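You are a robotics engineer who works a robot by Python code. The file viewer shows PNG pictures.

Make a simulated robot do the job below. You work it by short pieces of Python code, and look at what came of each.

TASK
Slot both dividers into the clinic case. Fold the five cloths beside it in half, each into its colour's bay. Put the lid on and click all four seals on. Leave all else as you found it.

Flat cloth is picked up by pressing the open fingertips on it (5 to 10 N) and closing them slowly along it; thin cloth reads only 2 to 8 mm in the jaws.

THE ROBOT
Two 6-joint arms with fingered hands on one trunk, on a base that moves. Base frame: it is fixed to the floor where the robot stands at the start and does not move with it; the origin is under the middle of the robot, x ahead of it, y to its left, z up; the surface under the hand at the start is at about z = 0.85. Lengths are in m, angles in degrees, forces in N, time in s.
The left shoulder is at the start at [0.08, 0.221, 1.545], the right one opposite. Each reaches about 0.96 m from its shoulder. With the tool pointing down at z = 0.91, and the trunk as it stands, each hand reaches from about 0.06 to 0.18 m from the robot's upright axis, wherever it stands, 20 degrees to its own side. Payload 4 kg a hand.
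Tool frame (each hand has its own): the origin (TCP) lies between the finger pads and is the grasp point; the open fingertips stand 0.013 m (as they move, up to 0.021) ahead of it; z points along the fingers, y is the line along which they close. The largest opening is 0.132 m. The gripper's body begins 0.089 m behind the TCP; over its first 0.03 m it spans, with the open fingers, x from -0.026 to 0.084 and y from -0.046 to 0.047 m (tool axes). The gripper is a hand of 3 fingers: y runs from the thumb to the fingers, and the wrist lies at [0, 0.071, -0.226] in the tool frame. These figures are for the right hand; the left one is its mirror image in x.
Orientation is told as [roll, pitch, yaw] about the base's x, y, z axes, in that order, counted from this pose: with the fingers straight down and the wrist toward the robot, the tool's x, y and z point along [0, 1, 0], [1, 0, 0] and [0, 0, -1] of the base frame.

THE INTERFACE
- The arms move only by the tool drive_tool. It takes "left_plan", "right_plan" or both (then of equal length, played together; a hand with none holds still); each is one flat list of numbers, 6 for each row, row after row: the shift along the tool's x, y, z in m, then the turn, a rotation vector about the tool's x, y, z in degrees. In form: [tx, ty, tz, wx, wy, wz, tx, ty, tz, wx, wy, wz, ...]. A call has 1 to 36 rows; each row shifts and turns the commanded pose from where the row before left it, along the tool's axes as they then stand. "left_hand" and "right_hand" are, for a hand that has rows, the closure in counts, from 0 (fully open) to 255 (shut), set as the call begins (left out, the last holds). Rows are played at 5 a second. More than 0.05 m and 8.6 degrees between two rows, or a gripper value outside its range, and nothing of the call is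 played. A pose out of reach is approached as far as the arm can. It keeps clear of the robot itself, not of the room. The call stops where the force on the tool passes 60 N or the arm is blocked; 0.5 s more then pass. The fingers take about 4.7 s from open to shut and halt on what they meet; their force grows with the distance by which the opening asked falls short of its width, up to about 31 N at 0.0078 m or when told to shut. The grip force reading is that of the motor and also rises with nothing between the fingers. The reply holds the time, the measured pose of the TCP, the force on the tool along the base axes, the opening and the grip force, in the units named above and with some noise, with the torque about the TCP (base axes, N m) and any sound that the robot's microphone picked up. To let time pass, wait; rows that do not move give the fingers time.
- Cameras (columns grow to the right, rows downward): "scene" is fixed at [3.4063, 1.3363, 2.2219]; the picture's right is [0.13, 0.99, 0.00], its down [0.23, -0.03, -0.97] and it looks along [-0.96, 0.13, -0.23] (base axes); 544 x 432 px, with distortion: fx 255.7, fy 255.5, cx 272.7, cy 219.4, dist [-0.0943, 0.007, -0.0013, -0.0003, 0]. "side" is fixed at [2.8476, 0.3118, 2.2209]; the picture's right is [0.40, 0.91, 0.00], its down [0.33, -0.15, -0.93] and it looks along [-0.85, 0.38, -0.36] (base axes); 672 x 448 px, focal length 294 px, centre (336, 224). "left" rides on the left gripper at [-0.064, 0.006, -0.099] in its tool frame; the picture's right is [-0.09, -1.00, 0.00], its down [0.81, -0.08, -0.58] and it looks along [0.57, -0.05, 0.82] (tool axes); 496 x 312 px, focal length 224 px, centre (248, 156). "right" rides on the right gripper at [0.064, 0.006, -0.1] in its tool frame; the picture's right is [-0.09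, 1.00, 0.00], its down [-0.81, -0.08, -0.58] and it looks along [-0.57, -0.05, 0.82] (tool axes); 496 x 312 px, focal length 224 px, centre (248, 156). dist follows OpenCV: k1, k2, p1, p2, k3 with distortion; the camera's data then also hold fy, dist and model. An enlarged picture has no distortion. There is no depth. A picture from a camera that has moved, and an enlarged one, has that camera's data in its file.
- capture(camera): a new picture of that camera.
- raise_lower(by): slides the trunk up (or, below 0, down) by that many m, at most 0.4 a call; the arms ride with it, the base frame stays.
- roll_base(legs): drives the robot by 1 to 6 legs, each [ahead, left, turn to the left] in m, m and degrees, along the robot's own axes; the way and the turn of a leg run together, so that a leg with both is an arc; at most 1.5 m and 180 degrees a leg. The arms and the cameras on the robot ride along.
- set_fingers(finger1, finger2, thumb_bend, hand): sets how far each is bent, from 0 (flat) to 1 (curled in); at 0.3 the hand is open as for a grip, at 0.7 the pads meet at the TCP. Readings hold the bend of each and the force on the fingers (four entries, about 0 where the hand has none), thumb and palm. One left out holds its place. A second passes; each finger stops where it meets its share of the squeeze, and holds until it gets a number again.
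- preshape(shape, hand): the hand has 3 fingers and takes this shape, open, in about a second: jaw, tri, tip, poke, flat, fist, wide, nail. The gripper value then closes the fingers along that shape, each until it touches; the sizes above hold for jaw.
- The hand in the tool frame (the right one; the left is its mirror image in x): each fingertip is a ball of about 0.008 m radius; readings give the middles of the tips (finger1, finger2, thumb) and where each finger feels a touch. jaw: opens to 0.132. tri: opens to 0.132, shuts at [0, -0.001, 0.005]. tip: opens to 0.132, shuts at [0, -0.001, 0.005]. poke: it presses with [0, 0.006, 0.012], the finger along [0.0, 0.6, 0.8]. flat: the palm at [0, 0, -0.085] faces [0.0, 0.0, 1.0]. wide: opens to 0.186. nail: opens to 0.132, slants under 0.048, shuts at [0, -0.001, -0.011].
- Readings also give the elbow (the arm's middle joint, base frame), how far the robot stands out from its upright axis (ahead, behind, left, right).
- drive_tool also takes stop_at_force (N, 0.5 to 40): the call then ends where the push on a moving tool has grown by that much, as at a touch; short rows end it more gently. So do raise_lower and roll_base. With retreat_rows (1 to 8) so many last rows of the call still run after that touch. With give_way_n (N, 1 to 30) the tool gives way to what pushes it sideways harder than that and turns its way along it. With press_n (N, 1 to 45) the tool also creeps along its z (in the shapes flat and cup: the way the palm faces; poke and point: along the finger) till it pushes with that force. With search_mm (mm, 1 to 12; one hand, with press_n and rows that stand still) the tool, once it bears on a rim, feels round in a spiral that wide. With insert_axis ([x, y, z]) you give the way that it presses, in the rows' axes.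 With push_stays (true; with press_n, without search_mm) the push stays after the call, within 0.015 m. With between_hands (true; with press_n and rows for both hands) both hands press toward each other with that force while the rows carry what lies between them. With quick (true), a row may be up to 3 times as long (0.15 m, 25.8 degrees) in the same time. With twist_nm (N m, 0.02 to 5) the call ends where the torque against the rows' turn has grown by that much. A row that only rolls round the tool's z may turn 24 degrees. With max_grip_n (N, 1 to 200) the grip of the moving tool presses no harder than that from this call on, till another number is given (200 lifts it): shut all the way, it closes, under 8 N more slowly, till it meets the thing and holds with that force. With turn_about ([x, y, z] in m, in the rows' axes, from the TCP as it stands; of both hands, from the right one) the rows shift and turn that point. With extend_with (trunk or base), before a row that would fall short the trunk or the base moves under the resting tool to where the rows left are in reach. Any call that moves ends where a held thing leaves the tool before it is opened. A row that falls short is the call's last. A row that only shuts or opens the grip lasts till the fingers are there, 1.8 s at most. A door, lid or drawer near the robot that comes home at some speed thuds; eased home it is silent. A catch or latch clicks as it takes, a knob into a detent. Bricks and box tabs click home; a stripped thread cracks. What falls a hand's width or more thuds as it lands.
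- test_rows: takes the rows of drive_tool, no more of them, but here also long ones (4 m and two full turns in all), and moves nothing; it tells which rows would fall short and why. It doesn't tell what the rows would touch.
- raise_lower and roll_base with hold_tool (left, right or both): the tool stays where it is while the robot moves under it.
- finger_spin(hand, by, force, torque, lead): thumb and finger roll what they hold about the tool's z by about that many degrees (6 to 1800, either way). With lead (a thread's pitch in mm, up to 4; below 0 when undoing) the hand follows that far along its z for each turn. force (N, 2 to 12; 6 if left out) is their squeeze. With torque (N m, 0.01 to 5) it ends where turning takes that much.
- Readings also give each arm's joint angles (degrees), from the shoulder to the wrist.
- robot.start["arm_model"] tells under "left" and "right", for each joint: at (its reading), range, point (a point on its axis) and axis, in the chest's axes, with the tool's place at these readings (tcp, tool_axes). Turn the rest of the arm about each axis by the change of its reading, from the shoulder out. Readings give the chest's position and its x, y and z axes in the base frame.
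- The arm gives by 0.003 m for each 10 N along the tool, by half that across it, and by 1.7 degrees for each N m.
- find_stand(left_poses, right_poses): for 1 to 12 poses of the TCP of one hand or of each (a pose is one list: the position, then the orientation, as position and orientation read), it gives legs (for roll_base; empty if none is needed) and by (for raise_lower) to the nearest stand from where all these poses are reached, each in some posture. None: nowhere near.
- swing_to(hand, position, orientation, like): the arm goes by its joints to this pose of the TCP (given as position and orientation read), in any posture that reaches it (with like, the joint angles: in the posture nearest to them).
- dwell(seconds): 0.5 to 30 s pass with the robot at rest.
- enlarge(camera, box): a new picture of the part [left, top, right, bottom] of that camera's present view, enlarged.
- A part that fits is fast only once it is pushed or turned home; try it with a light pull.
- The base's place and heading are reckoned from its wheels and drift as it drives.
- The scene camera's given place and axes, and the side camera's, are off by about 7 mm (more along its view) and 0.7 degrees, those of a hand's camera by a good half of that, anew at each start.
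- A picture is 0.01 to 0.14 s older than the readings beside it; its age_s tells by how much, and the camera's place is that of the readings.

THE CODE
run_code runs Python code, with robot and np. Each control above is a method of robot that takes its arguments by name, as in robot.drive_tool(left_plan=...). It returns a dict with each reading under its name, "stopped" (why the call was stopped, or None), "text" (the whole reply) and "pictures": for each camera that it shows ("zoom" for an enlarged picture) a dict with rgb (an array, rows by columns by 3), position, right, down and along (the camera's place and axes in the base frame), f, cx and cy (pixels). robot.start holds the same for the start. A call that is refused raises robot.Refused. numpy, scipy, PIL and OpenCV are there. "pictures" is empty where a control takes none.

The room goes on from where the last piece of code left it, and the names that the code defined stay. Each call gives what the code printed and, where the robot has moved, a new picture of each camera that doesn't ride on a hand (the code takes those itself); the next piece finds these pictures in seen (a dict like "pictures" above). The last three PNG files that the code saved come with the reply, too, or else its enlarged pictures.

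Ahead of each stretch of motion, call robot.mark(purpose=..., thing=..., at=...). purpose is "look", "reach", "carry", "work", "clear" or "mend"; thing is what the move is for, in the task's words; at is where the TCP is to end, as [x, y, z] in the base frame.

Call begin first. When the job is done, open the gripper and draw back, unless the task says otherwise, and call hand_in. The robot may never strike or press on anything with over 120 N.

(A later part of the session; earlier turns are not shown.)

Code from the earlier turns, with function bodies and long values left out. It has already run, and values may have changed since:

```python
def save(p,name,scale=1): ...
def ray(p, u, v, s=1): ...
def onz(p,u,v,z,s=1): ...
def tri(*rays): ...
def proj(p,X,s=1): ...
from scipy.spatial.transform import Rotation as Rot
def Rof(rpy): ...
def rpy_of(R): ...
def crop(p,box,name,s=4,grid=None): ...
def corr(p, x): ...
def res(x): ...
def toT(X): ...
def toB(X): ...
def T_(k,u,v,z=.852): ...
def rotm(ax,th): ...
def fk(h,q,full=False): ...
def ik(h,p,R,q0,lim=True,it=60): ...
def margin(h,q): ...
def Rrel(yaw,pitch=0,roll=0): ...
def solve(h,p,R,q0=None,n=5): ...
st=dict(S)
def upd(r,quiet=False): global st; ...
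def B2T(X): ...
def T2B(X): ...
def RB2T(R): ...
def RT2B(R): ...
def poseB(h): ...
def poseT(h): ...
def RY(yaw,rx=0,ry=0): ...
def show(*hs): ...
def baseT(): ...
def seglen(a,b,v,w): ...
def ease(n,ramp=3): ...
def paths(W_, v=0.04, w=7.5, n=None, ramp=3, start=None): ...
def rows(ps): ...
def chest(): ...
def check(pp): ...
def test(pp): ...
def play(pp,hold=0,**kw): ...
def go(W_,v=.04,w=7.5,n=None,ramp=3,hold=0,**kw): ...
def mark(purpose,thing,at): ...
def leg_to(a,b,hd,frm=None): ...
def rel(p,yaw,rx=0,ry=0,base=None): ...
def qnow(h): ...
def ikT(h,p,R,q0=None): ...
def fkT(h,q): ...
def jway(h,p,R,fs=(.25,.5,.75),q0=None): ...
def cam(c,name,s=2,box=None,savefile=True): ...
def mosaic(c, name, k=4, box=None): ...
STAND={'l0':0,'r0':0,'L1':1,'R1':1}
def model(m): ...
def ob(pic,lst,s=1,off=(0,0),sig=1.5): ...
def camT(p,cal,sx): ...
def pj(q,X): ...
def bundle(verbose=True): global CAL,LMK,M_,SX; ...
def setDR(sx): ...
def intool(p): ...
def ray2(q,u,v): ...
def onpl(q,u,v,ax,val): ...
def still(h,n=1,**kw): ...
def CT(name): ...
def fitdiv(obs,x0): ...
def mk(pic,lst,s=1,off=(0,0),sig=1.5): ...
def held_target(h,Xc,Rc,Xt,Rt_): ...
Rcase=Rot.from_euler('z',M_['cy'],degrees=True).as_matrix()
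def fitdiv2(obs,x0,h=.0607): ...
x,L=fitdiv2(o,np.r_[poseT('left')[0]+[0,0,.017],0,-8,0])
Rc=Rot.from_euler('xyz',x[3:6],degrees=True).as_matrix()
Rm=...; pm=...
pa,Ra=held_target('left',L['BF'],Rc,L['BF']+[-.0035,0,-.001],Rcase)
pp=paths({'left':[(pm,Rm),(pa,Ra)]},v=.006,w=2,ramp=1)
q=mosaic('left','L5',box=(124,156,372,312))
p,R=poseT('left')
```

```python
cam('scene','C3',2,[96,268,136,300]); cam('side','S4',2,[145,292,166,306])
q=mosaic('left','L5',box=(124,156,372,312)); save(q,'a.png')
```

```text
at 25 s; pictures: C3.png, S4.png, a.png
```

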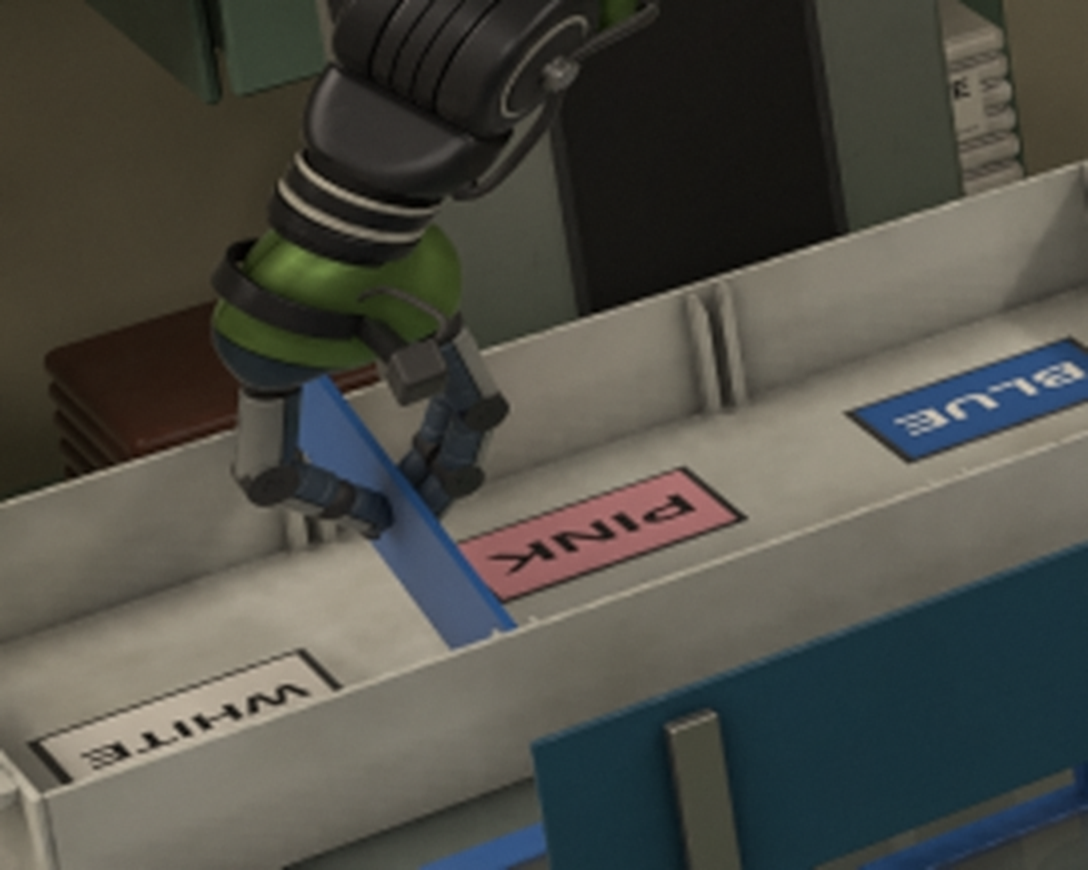

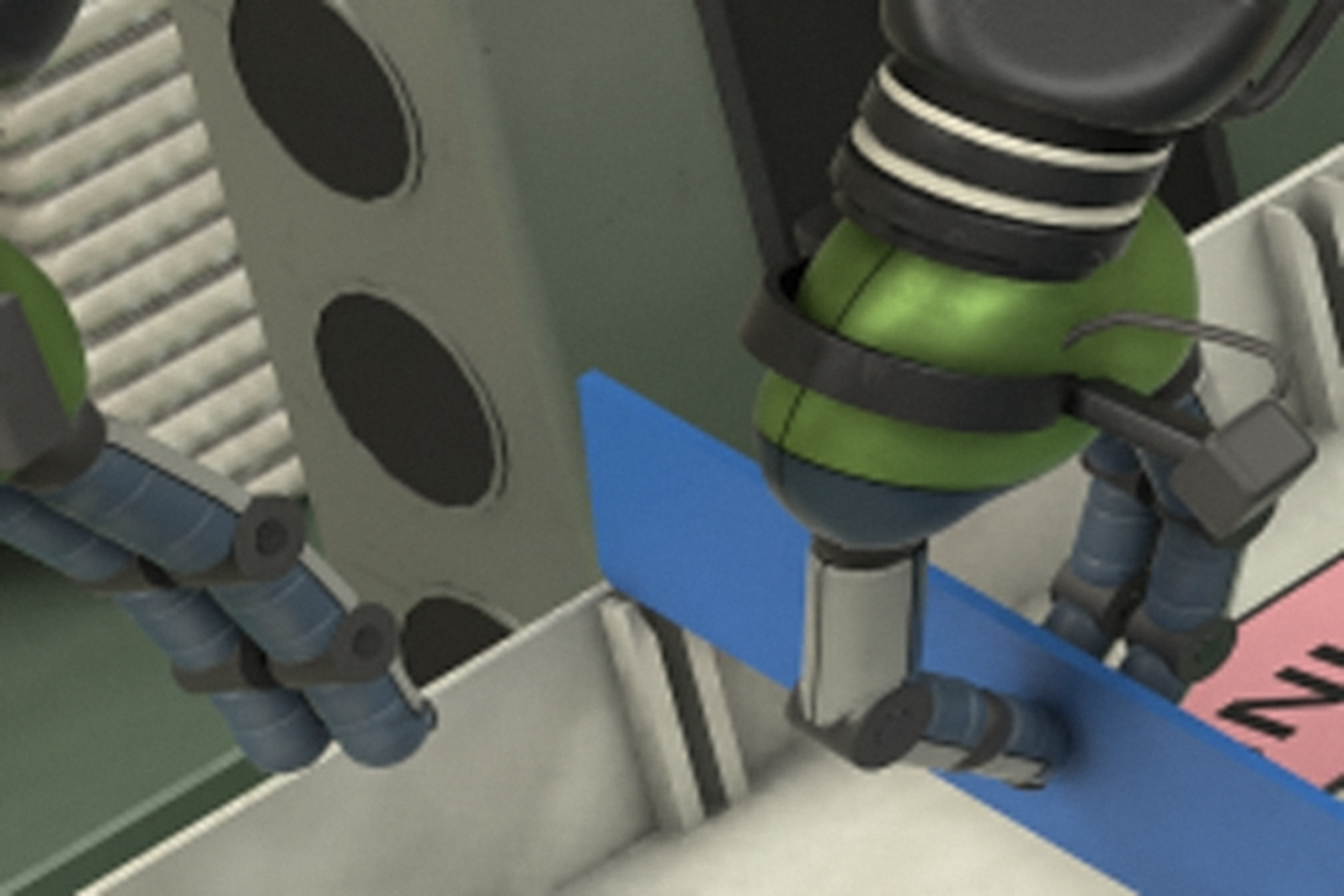

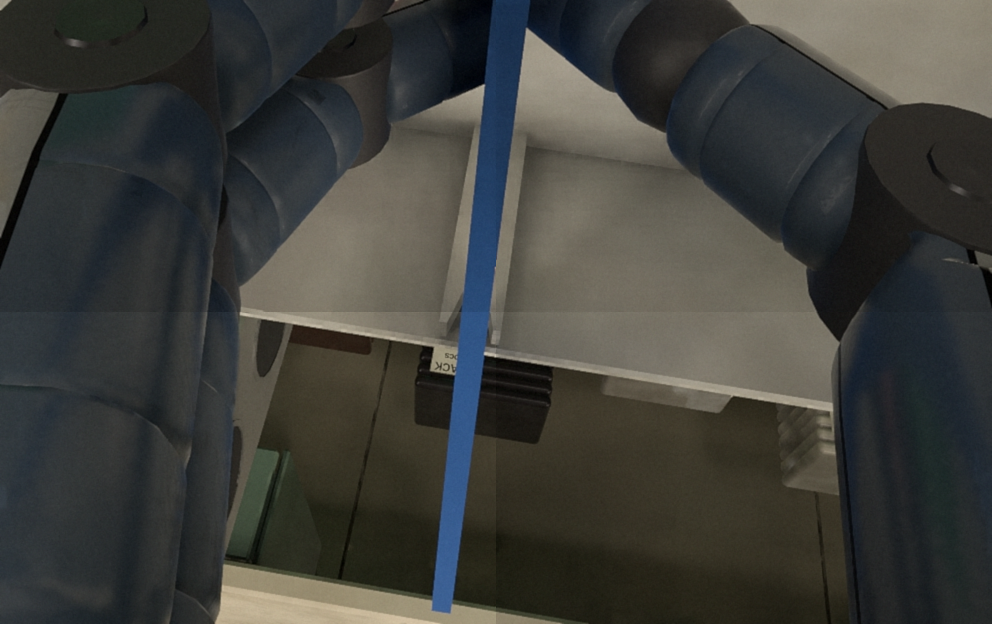

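```python
o=mk('L5',[('TN',441,611),(('TN','TF'),509,0)],1,sig=1.5)
o+=mk('S3',[('TN',430,285),(('TN','TF'),1120,686),(('BNr','BFr'),470,460),(('BNr','BFr'),1010,772)],2,sig=4)+mk('C3',[(('TN','TF'),505,623),(('BNr','BFr'),450,646)],2,sig=3)
x,L=fitdiv2(o,np.r_[poseT('left')[0]+[0,0,.017],0,11,0])
```

```text
[ 0.5309 -0.5484  0.9437  1.4677 13.3408  0.9254] [ 0.1  1.3  0.1 -0.2 -0.1 -0.2 -0.3 -0.1  1.  -0.6  1.1 -0.4]
TN [ 0.3889 -0.5507  0.9774]
TF [ 0.673  -0.5461  0.91  ]
BN [ 0.3749 -0.5494  0.9184]
BF [ 0.6589 -0.5448  0.851 ]
at 25 s; pictures: none, as the robot has not moved
```

```python
Rc=Rot.from_euler('xyz',[0.5,13.0,0.4],degrees=True).as_matrix()
def RD(pitch): return Rot.from_euler('xyz',[0,pitch,M_['cy']],degrees=True).as_matrix()
pm,Rm=held_target('left',L['BN'],Rc,L['BN']+[0,.0005,.001],RD(8.5))
pa,Ra=held_target('left',L['BN'],Rc,L['BN']+[.0055,.001,.001],RD(4)); print(pm,pa,rpy_of(Ra))
mark('mend','first divider',pa)
pp=paths({'left':[(pm,Rm),(pa,Ra)]},v=.005,w=1.7,ramp=1); check(pp)
r=play(pp)
cam('side','S3',2,[135,285,191,322]);cam('scene','C3',2,[96,268,136,300])
q=mosaic('left','L5',box=(124,156,372,312)); save(q,'a.png')
```

```text
[ 0.5233 -0.5475  0.9381] [ 0.5269 -0.547   0.9497] [ 4.1264 -6.7608 89.8286]
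left 6 rows; min margin 26.4 at 5 max err 0.0002 max dq 3 end q [-59.  19.  74.  22. -67. 146.]
t 26.4 stopped: None
  | left joints allow a turn about the tool's z of: [110.0, -20.0]
left [ 0.5253 -0.5462  0.9495] [ 3.8 -6.8 89.7] F [0.9 0.9 0. ] M [-0.21  0.13 -0.03] w 0.0013 g 30.8 ff [13.9, 16.7, 0.0, 0.1, 30.6, 0.1] q [-60.0, 17.9, 0.0, 75.4, 21.1, -67.0, 146.2]
at 26 s; pictures: scene, side, S3.png, C3.png, a.png
```

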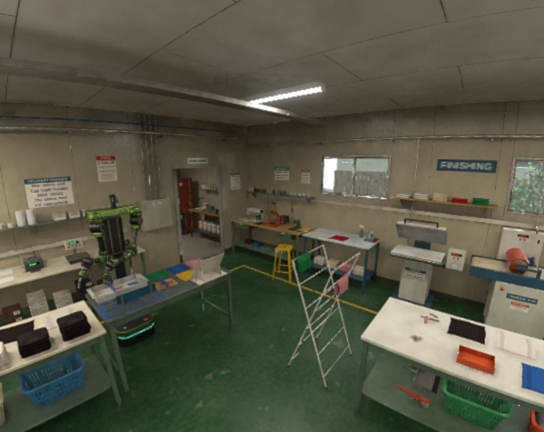

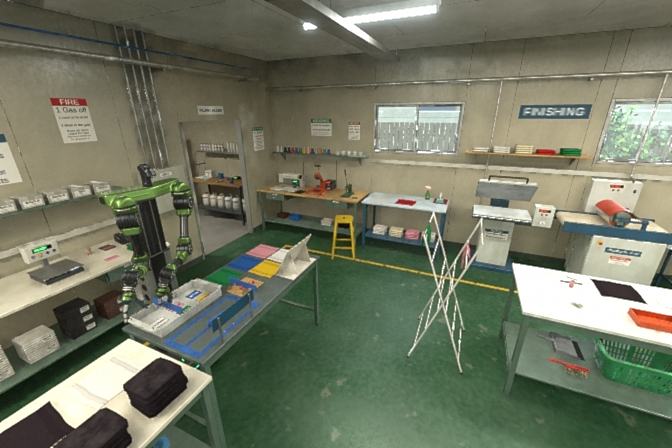

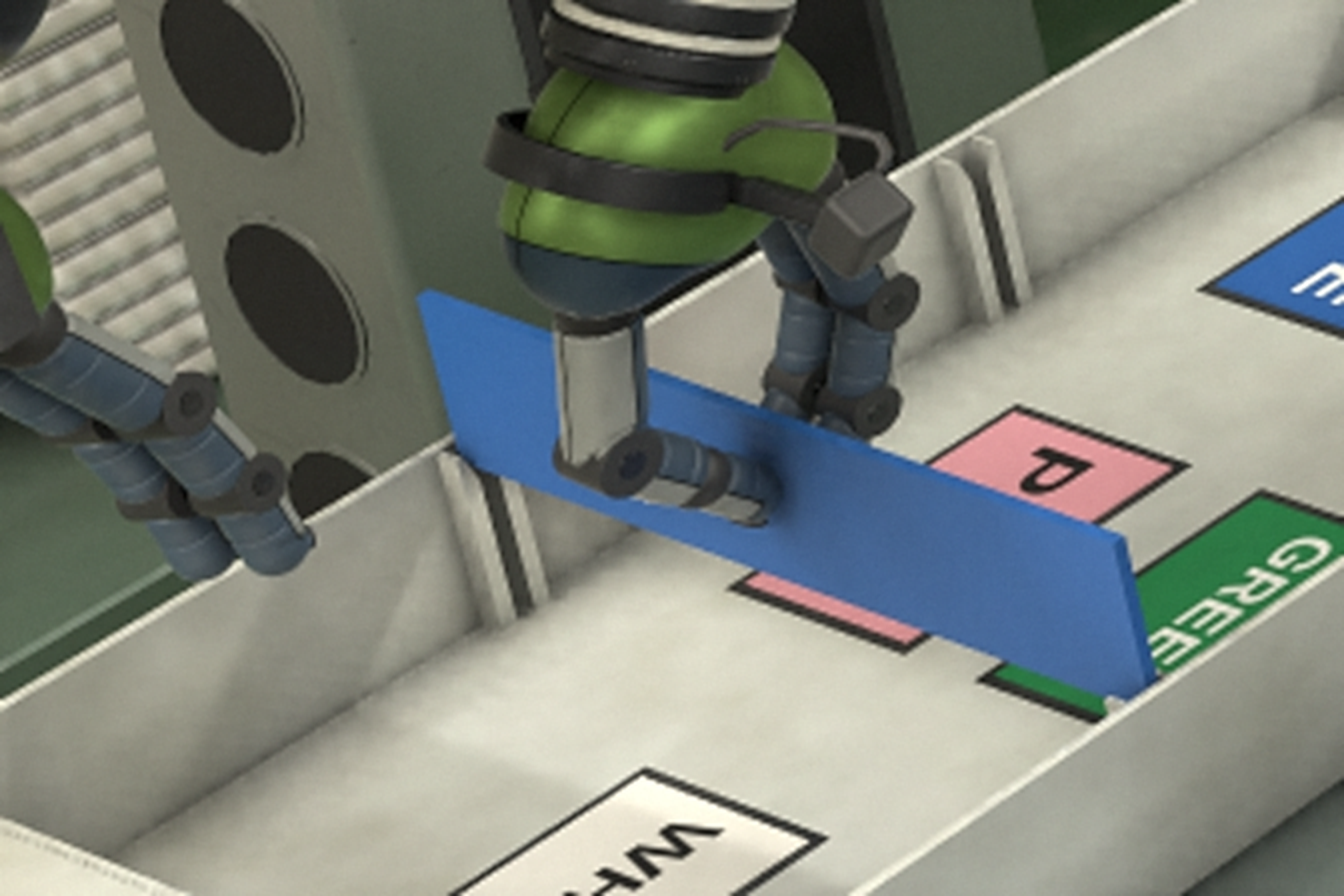

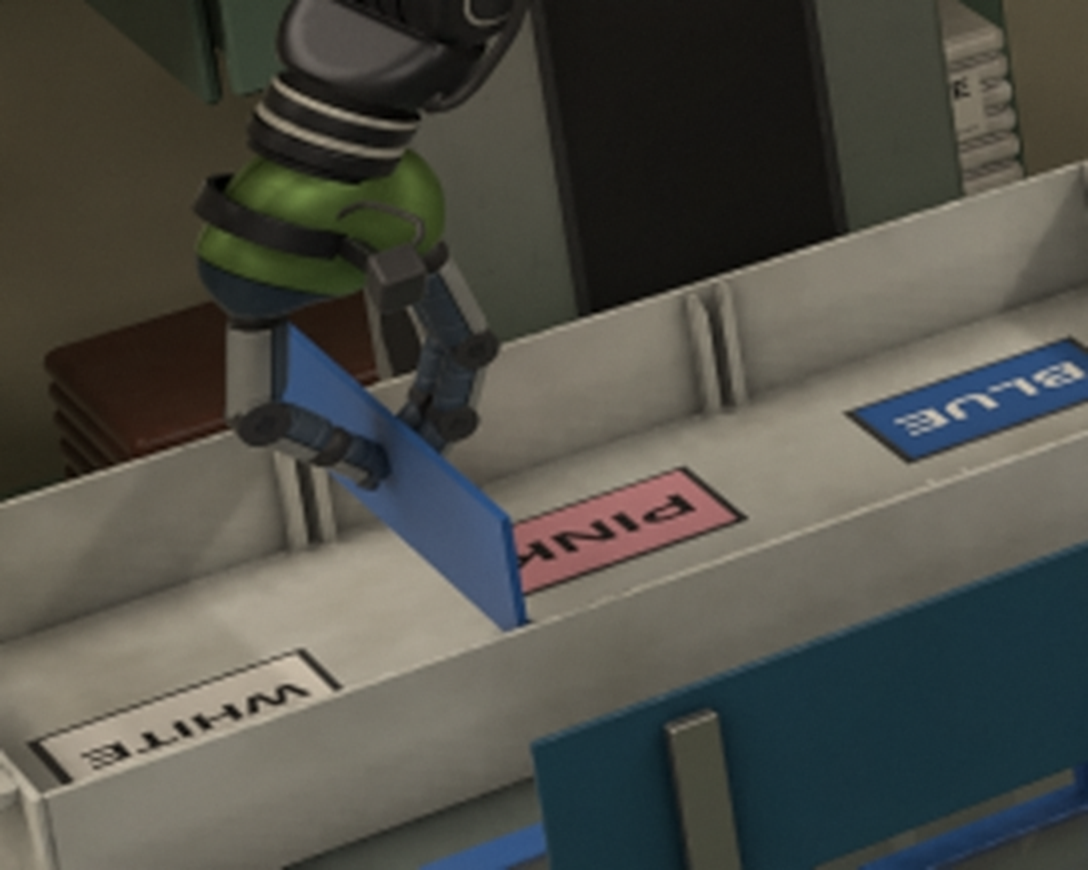

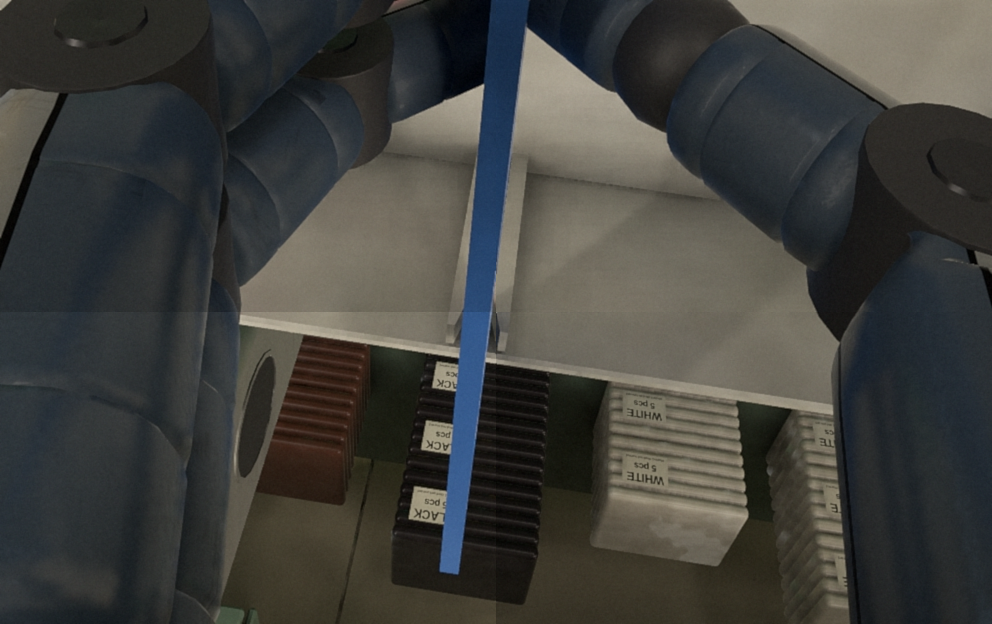

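```python
o=mk('L5',[('TN',449,573),(('TN','TF'),508,0)],1,sig=1.5)
o+=mk('S3',[('TN',427,292),('TF',1120,537),(('BNr','BFr'),480,470),(('BNr','BFr'),1105,700),(('TF','BF'),1149,675)],2,sig=4)+mk('C3',[('TF',505,517),(('TF','BF'),521,620)],2,sig=3)
x,L=fitdiv2(o,np.r_[poseT('left')[0]+[0,0,.017],0,1,0])
q=CT('L5'); print('near wall outer',onpl(q,300,337,2,.9173),onpl(q,800,412,2,.9173),'inner',onpl(q,300,329,2,.9173),onpl(q,800,402,2,.9173))
```

```text
[ 0.5273 -0.5464  0.9694 -0.7802  0.644   0.6847] [-0.1  0.1 -0.4 -0.1 -0.3 -0.4 -0.2  0.  -0.1 -0.2  0.  -0.1  0.8 -0.1  0.2]
TN [ 0.3813 -0.5481  0.971 ]
TF [ 0.6733 -0.5446  0.9677]
BN [ 0.3806 -0.5489  0.9103]
BF [ 0.6726 -0.5455  0.907 ]
near wall outer [ 0.372  -0.499   0.9173] [ 0.374  -0.6341  0.9173] inner [ 0.376  -0.4992  0.9173] [ 0.3788 -0.6327  0.9173]
at 26 s; pictures: none, as the robot has not moved
```

```python
p,R=poseT('left'); R2=Rot.from_euler('yz',[-.5,-.3],degrees=True).as_matrix()@R
mark('carry','first divider',p+[0,0,-.055])
r=go({'left':[(p+[-.0005,-.0007,-.01],R2),(p+[-.0005,-.0007,-.061],R2)]},v=.005,ramp=1,stop_at_force=6)
cam('side','S3',2,[135,285,191,322]);
```

```text
t 28.0 stopped: stopped in row 6 (left hand): the force on the tool changed by as much as was asked; the commanded pose now lies on the row's line, as far along as the tool got
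  | left joints allow a turn about the tool's z of: [100.0, -20.0]
  | stopped in row 6 (left hand): the force on the tool changed by as much as was asked; the commanded pose now lies on the row's line, as far along as the tool got
left [ 0.5236 -0.5466  0.9346] [ 2.8 -7.  89.8] F [-4.1  1.4  1.5] M [-0.13  0.06  0.01] w 0.0015 g 31.1 ff [17.1, 14.5, 0.1, 0.1, 30.8, 0.0] q [-60.6, 17.8, 0.0, 73.1, 20.4, -64.1, 145.7]
at 28 s; pictures: scene, side, S3.png
```

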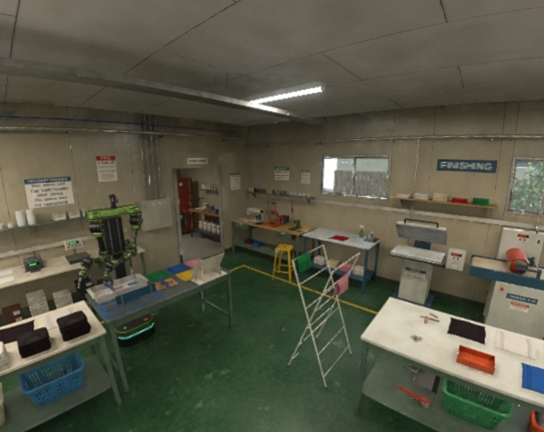

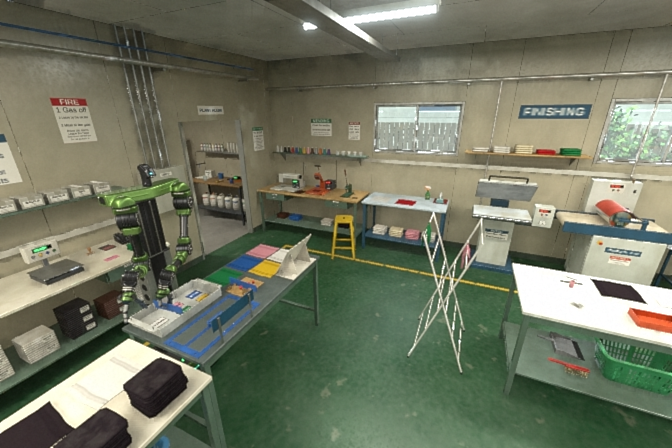

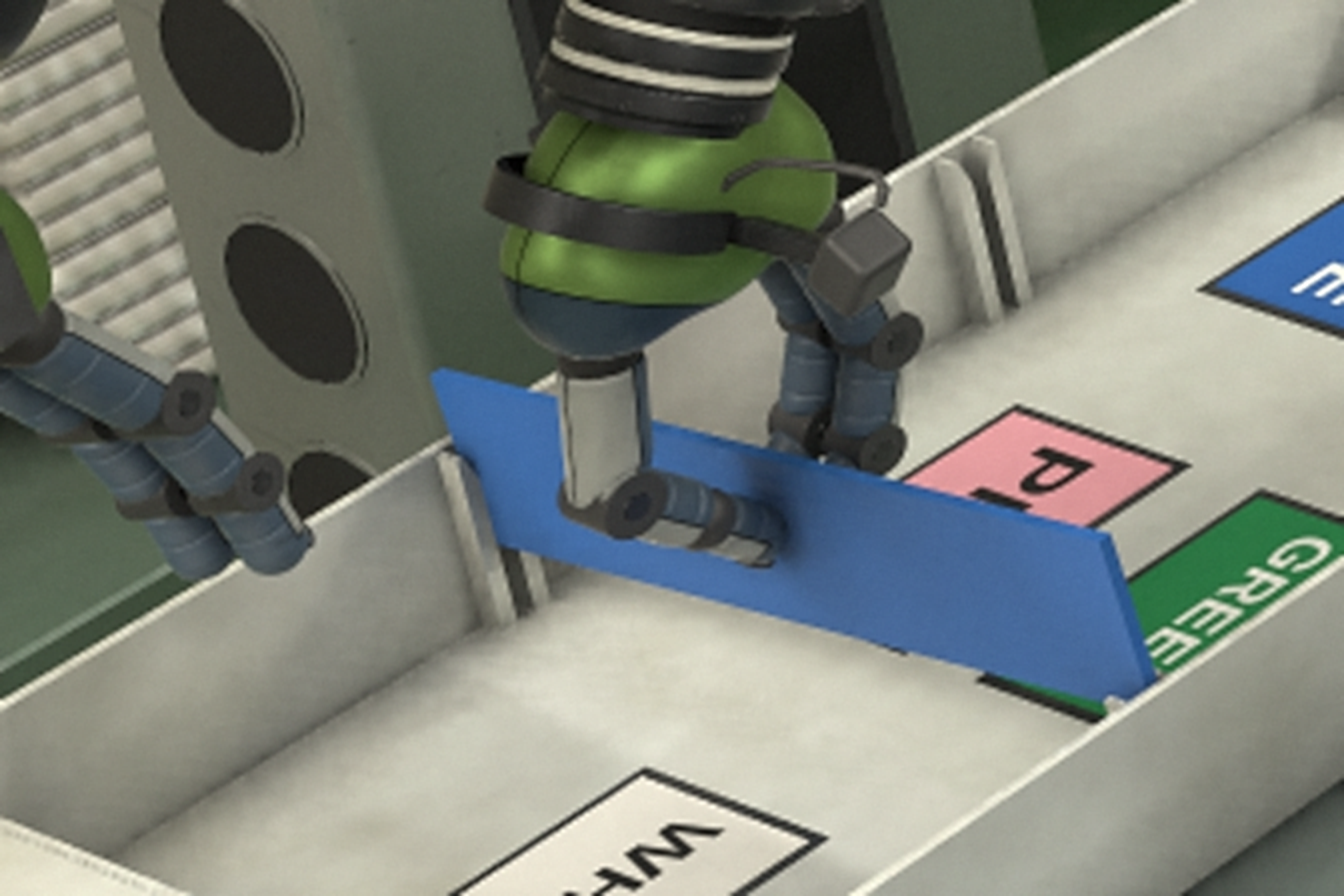

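```python
p,R=poseT('left')
def ry(a): return Rot.from_euler('y',a,degrees=True).as_matrix()
mark('mend','first divider',p+[-.001,0,-.012])
r=go({'left':[(p+[-.0028,-.0006,-.001],ry(1.5)@R),(p+[-.0014,-.0008,-.011],ry(4)@R)]},v=.003,w=1,ramp=1)
cam('side','S3',2,[135,285,191,322]);
```

```text
t 29.6 stopped: None
  | left joints allow a turn about the tool's z of: [80.0, -20.0]
left [ 0.5246 -0.5478  0.9242] [ 7.1 -6.9 89.3] F [3.  2.2 1.3] M [-0.13  0.2   0.01] w 0.0013 g 31.0 ff [15.6, 16.0, 0.0, 0.1, 30.3, 0.0] q [-59.0, 19.7, 0.0, 68.3, 24.8, -64.1, 143.7]
at 30 s; pictures: scene, side, S3.png
```

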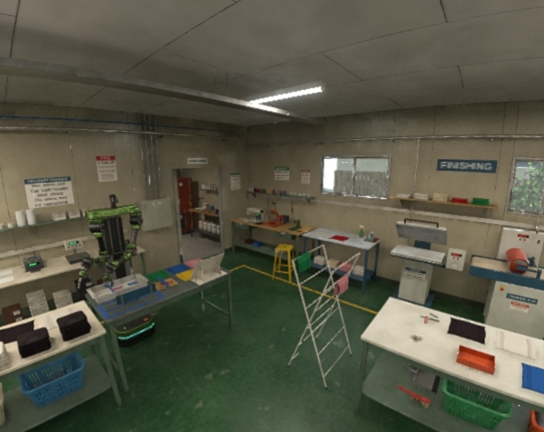

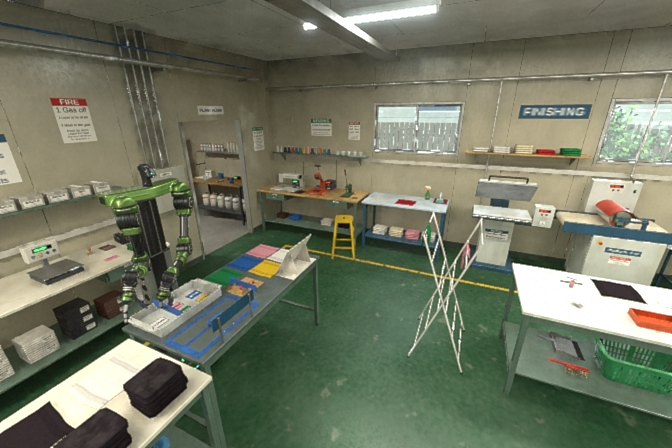

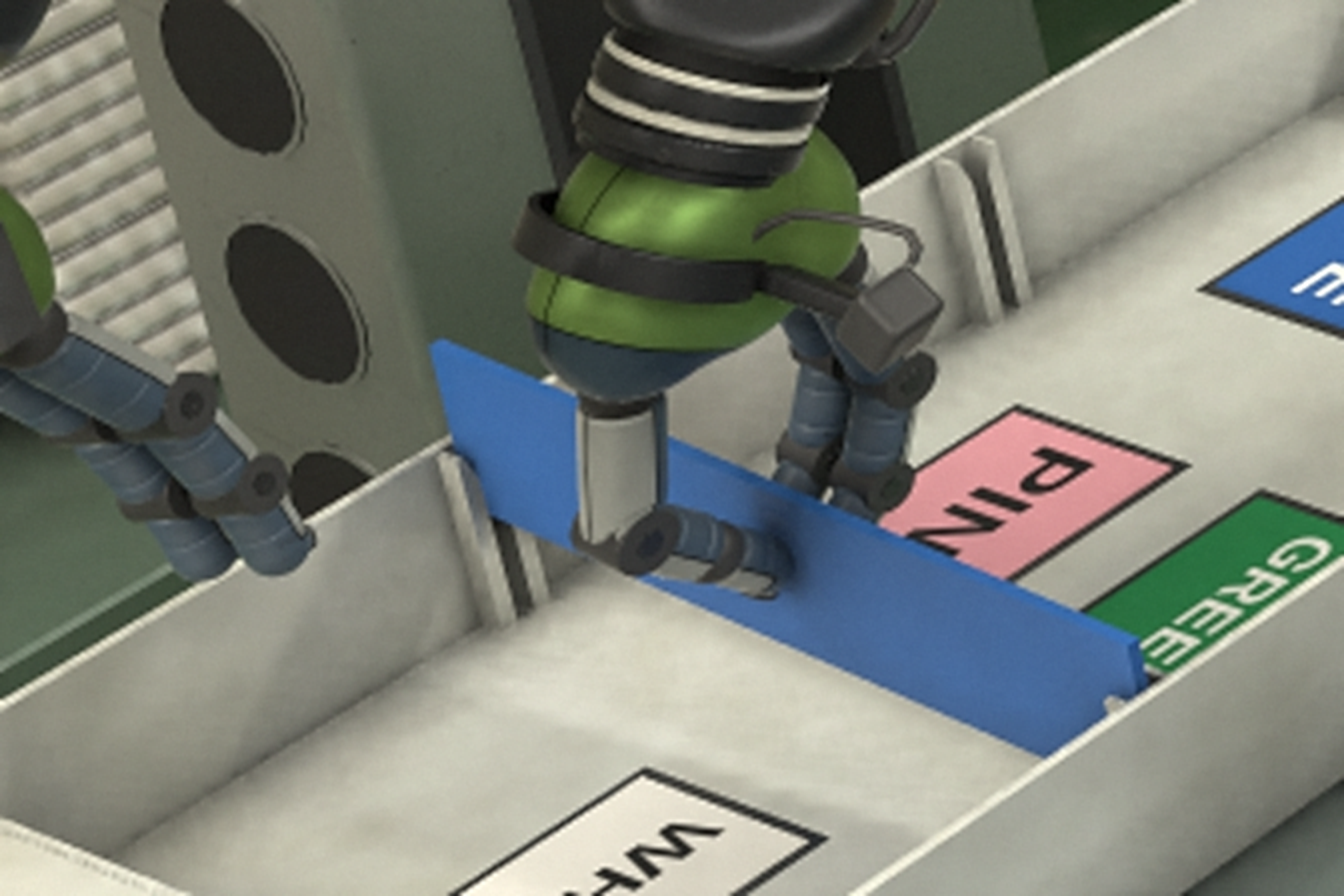

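```python
p,R=poseT('left')
mark('work','first divider',p+[0,0,-.03])
r=go({'left':[(p+[.0006,0,-.02],ry(-3)@R),(p+[.0006,0,-.036],ry(-3)@R)]},v=.004,w=1,ramp=1,stop_at_force=14)
cam('side','S3',2,[135,285,191,322]);
```

```text
t 32.6 stopped: stopped in row 10 (left hand): the force on the tool changed by as much as was asked; the commanded pose now lies on the row's line, as far along as the tool got
  | left joints allow a turn about the tool's z of: [70.0, -20.0]
  | stopped in row 10 (left hand): the force on the tool changed by as much as was asked; the commanded pose now lies on the row's line, as far along as the tool got
left [ 0.525  -0.5477  0.8936] [ 4.3 -6.7 89.5] F [-0.5  4.9  5.2] M [-0.13  0.2  -0.01] w 0.0015 g 30.9 ff [16.6, 16.9, 0.0, 0.0, 29.3, 0.1] q [-60.0, 19.8, 0.0, 63.2, 23.6, -57.6, 141.6]
at 33 s; pictures: scene, side, S3.png
```

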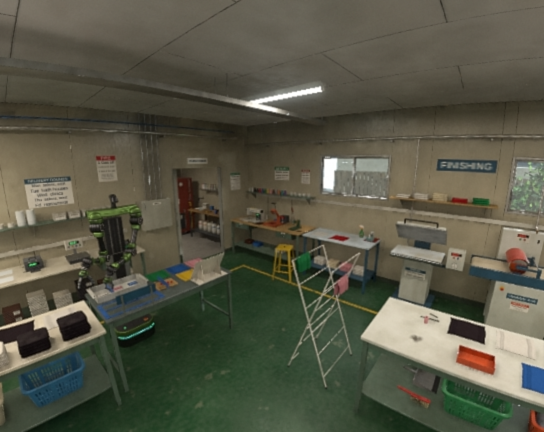

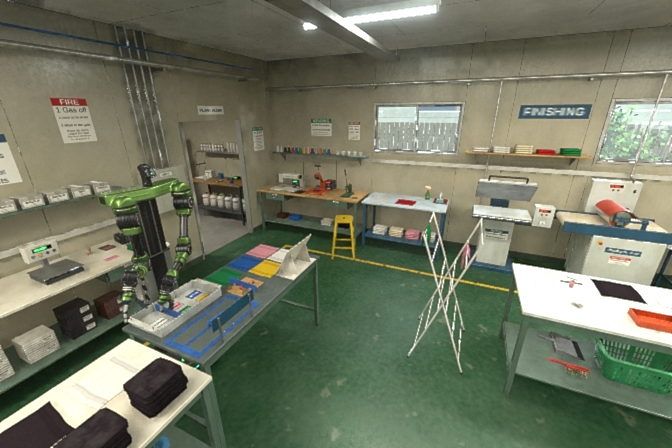

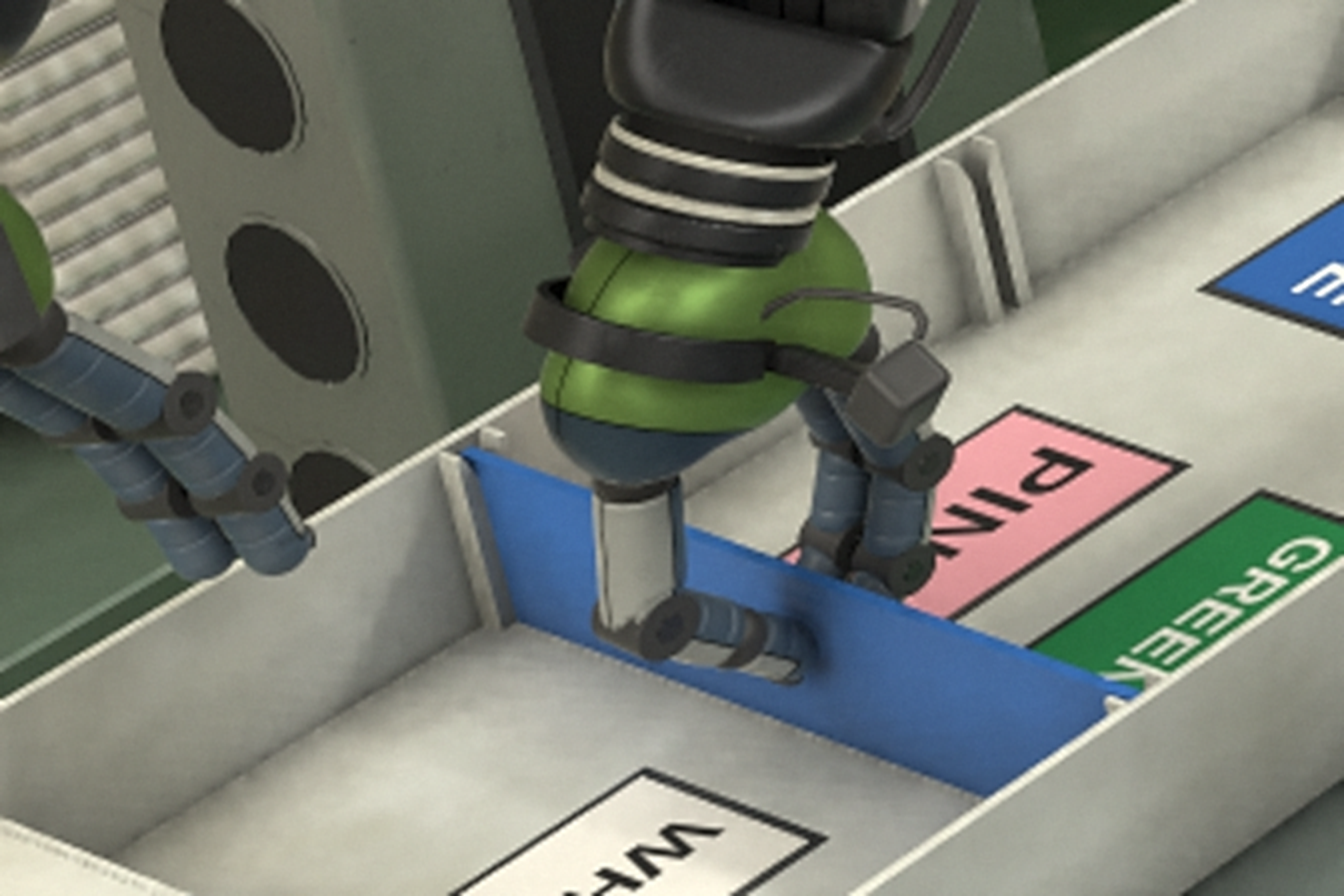

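```python
def play(pp,hold=0,pre=0,**kw):
    a={h+'_plan':[0.]*6*pre+rows(pp[h])+[0.]*6*hold for h in pp}
    r=upd(robot.drive_tool(**a,**kw)); show(*pp); return r
def rx(a): return Rot.from_euler('x',a,degrees=True).as_matrix()
def rz(a): return Rot.from_euler('z',a,degrees=True).as_matrix()
p,R=poseT('left')
mark('clear','first divider',p+[0,0,.06])
pp=paths({'left':[(p+[0,0,.002],R)]},ramp=1); still('left',1,left_hand=200)
g2=np.array([M_['d2a']+.0005,M_['d2b']-.0003,0.902]); Rg2=rz(M_['d2y'])@rx(7.5)@RY(90)
mark('reach','second divider',g2)
p,R=poseT('left')
pp=paths({'left':[(p+[0,0,.05],R),(p+[.02,.05,.09],R),(g2+[-.02,-.04,.09],Rg2),(g2+[0,0,.05],Rg2),(g2,Rg2)]},v=.04); check(pp)
play(pp)
q=mosaic('left','L6'); STAND['L6']=1; save(q,'a.png',.6)
```

```text
t 34.8 stopped: None
  | left joints allow a turn about the tool's z of: [70.0, -20.0]
left [ 0.5249 -0.5474  0.8936] [ 4.3 -6.7 89.6] F [1.5 0.7 1.1] M [-0.13  0.22  0.  ] w 0.028 g 0.1 ff [0.0, 0.0, 0.0, 0.1, 0.0, 0.0] q [-60.0, 19.6, 0.0, 63.6, 23.5, -57.7, 141.7]
left 19 rows; min margin 11.9 at 14 max err 0.0002 max dq 9 end q [  6.  20.  64.  32. -91.  78.]
t 39.9 stopped: None
  | left joints allow a turn about the tool's z of: [260.0, -80.0]
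left [ 0.772  -0.0546  0.902 ] [-0.1 -7.7 86.9] F [1.2 1.1 1. ] M [-0.2   0.18  0.  ] w 0.0285 g 0.1 ff [0.0, 0.0, 0.1, 0.1, 0.1, 0.1] q [6.0, 18.7, 0.0, 66.5, 31.7, -91.4, 78.4]
at 40 s; pictures: scene, side, a.png
```

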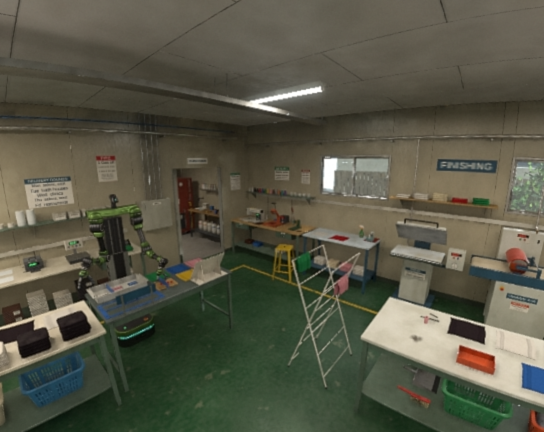

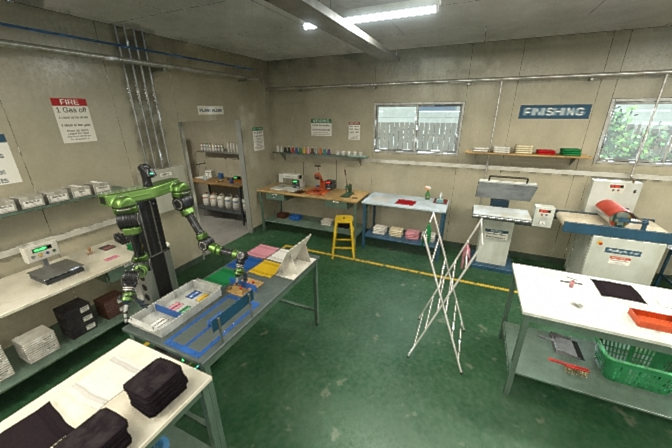

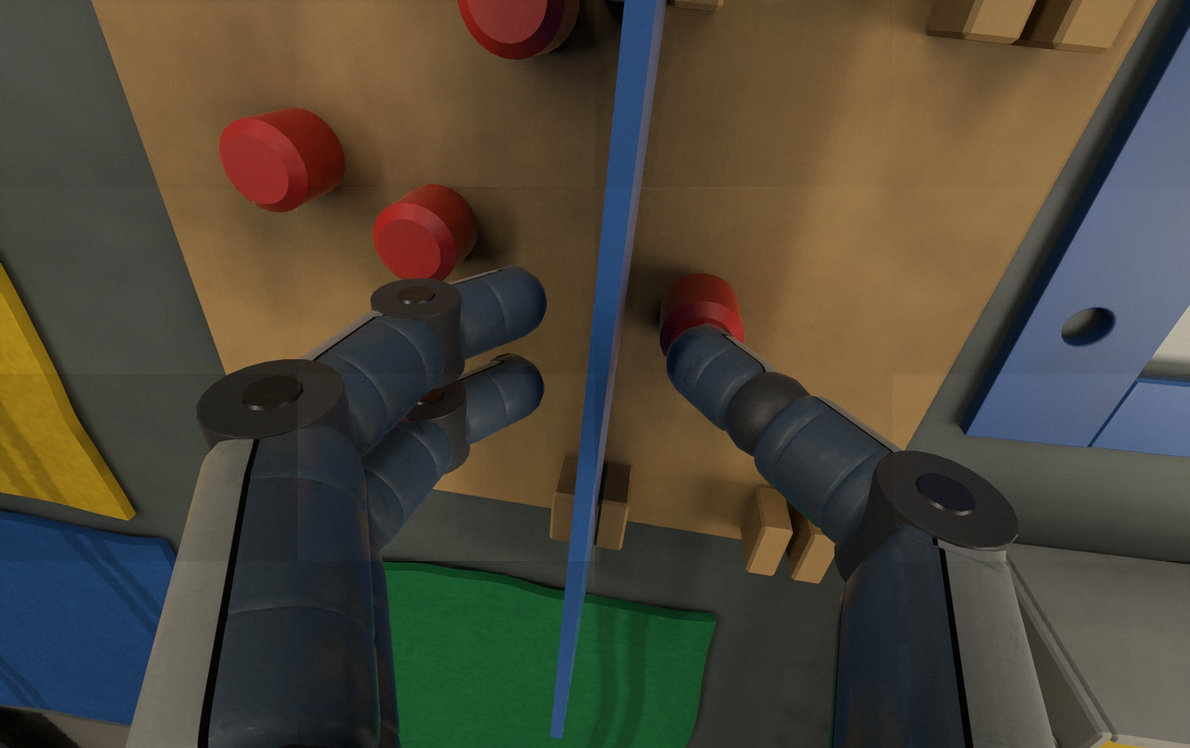

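```python
ob('L6',[('holeLN',1088,326),('lidLN',968,434),('d2N',556,737),(('d2N','d2F'),641,0)],s=.6,sig=2)
bundle(False); setDR(SX[1]); print({k:round(float(M_[k]),4) for k in['ca','cb','cy','cw','wall','sb','d2a','d2b','d2y','dl','dz']})
still('left',1,left_hand=255); print(st['left_fingertips'])
p,R=poseT('left'); Bc=np.array([M_['d2a'],M_['d2b'],M_['zt']+M_['dz']-.0607])
sL=(LMK['slotLN']+LMK['slotLF'])/2; Rcase=rz(M_['cy']); print(sL)
t1,Rs=held_target('left',Bc,rz(M_['d2y']),np.r_[sL[0]-.0006,sL[1],.925],Rcase); print(t1)
mark('carry','second divider',t1-[0,0,.07])
pp=paths({'left':[(p+[0,0,.05],R),(p+[-.015,-.02,.105],R),(t1+[.01,.03,.04],Rs),(t1,Rs)]},v=.035); check(pp)
play(pp)
q=mosaic('left','L7'); STAND['L7']=1; save(q,'a.png',.6)
cam('side','S5',2,[152,274,208,311]); cam('scene','C5',2,[106,266,146,298])
```

```text
{'ca': 0.5256, 'cb': -0.4607, 'cy': 0.2453, 'cw': 0.1519, 'wall': 0.0034, 'sb': 0.0865, 'd2a': 0.7712, 'd2b': -0.0539, 'd2y': -3.2228, 'dl': 0.1459, 'dz': 0.0684}
t 41.8 stopped: None
  | left joints allow a turn about the tool's z of: [260.0, -80.0]
left [ 0.7721 -0.055   0.9022] [-0.1 -7.7 86.8] F [1.3 1.3 0.9] M [-0.23  0.2  -0.01] w 0.0005 g 31.0 ff [15.0, 14.6, 0.0, 0.1, 29.6, 0.0] q [5.9, 18.7, 0.0, 66.6, 31.7, -91.4, 78.5]
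[[-0.0126, 0.0079, 0.0052], [0.0116, 0.0082, 0.0054], [-0.0002, -0.0073, 0.0025]]
[ 0.5252 -0.3742  0.917 ]
[ 0.5256 -0.3753  0.9687]
left 18 rows; min margin 9.2 at 4 max err 0.0001 max dq 8 end q [-48.  -4. 106.  22. -78. 136.]
t 46.0 stopped: None
  | left joints allow a turn about the tool's z of: [60.0, -30.0]
left [ 0.5257 -0.3754  0.9691] [-0.4 -7.7 90.4] F [1.3 0.7 0.7] M [-0.14  0.2   0.  ] w 0.0005 g 30.8 ff [15.6, 14.7, 0.1, 0.0, 30.3, 0.0] q [-48.1, -4.4, 0.0, 106.4, 21.6, -77.8, 136.9]
at 46 s; pictures: scene, side, a.png, S5.png, C5.png
```

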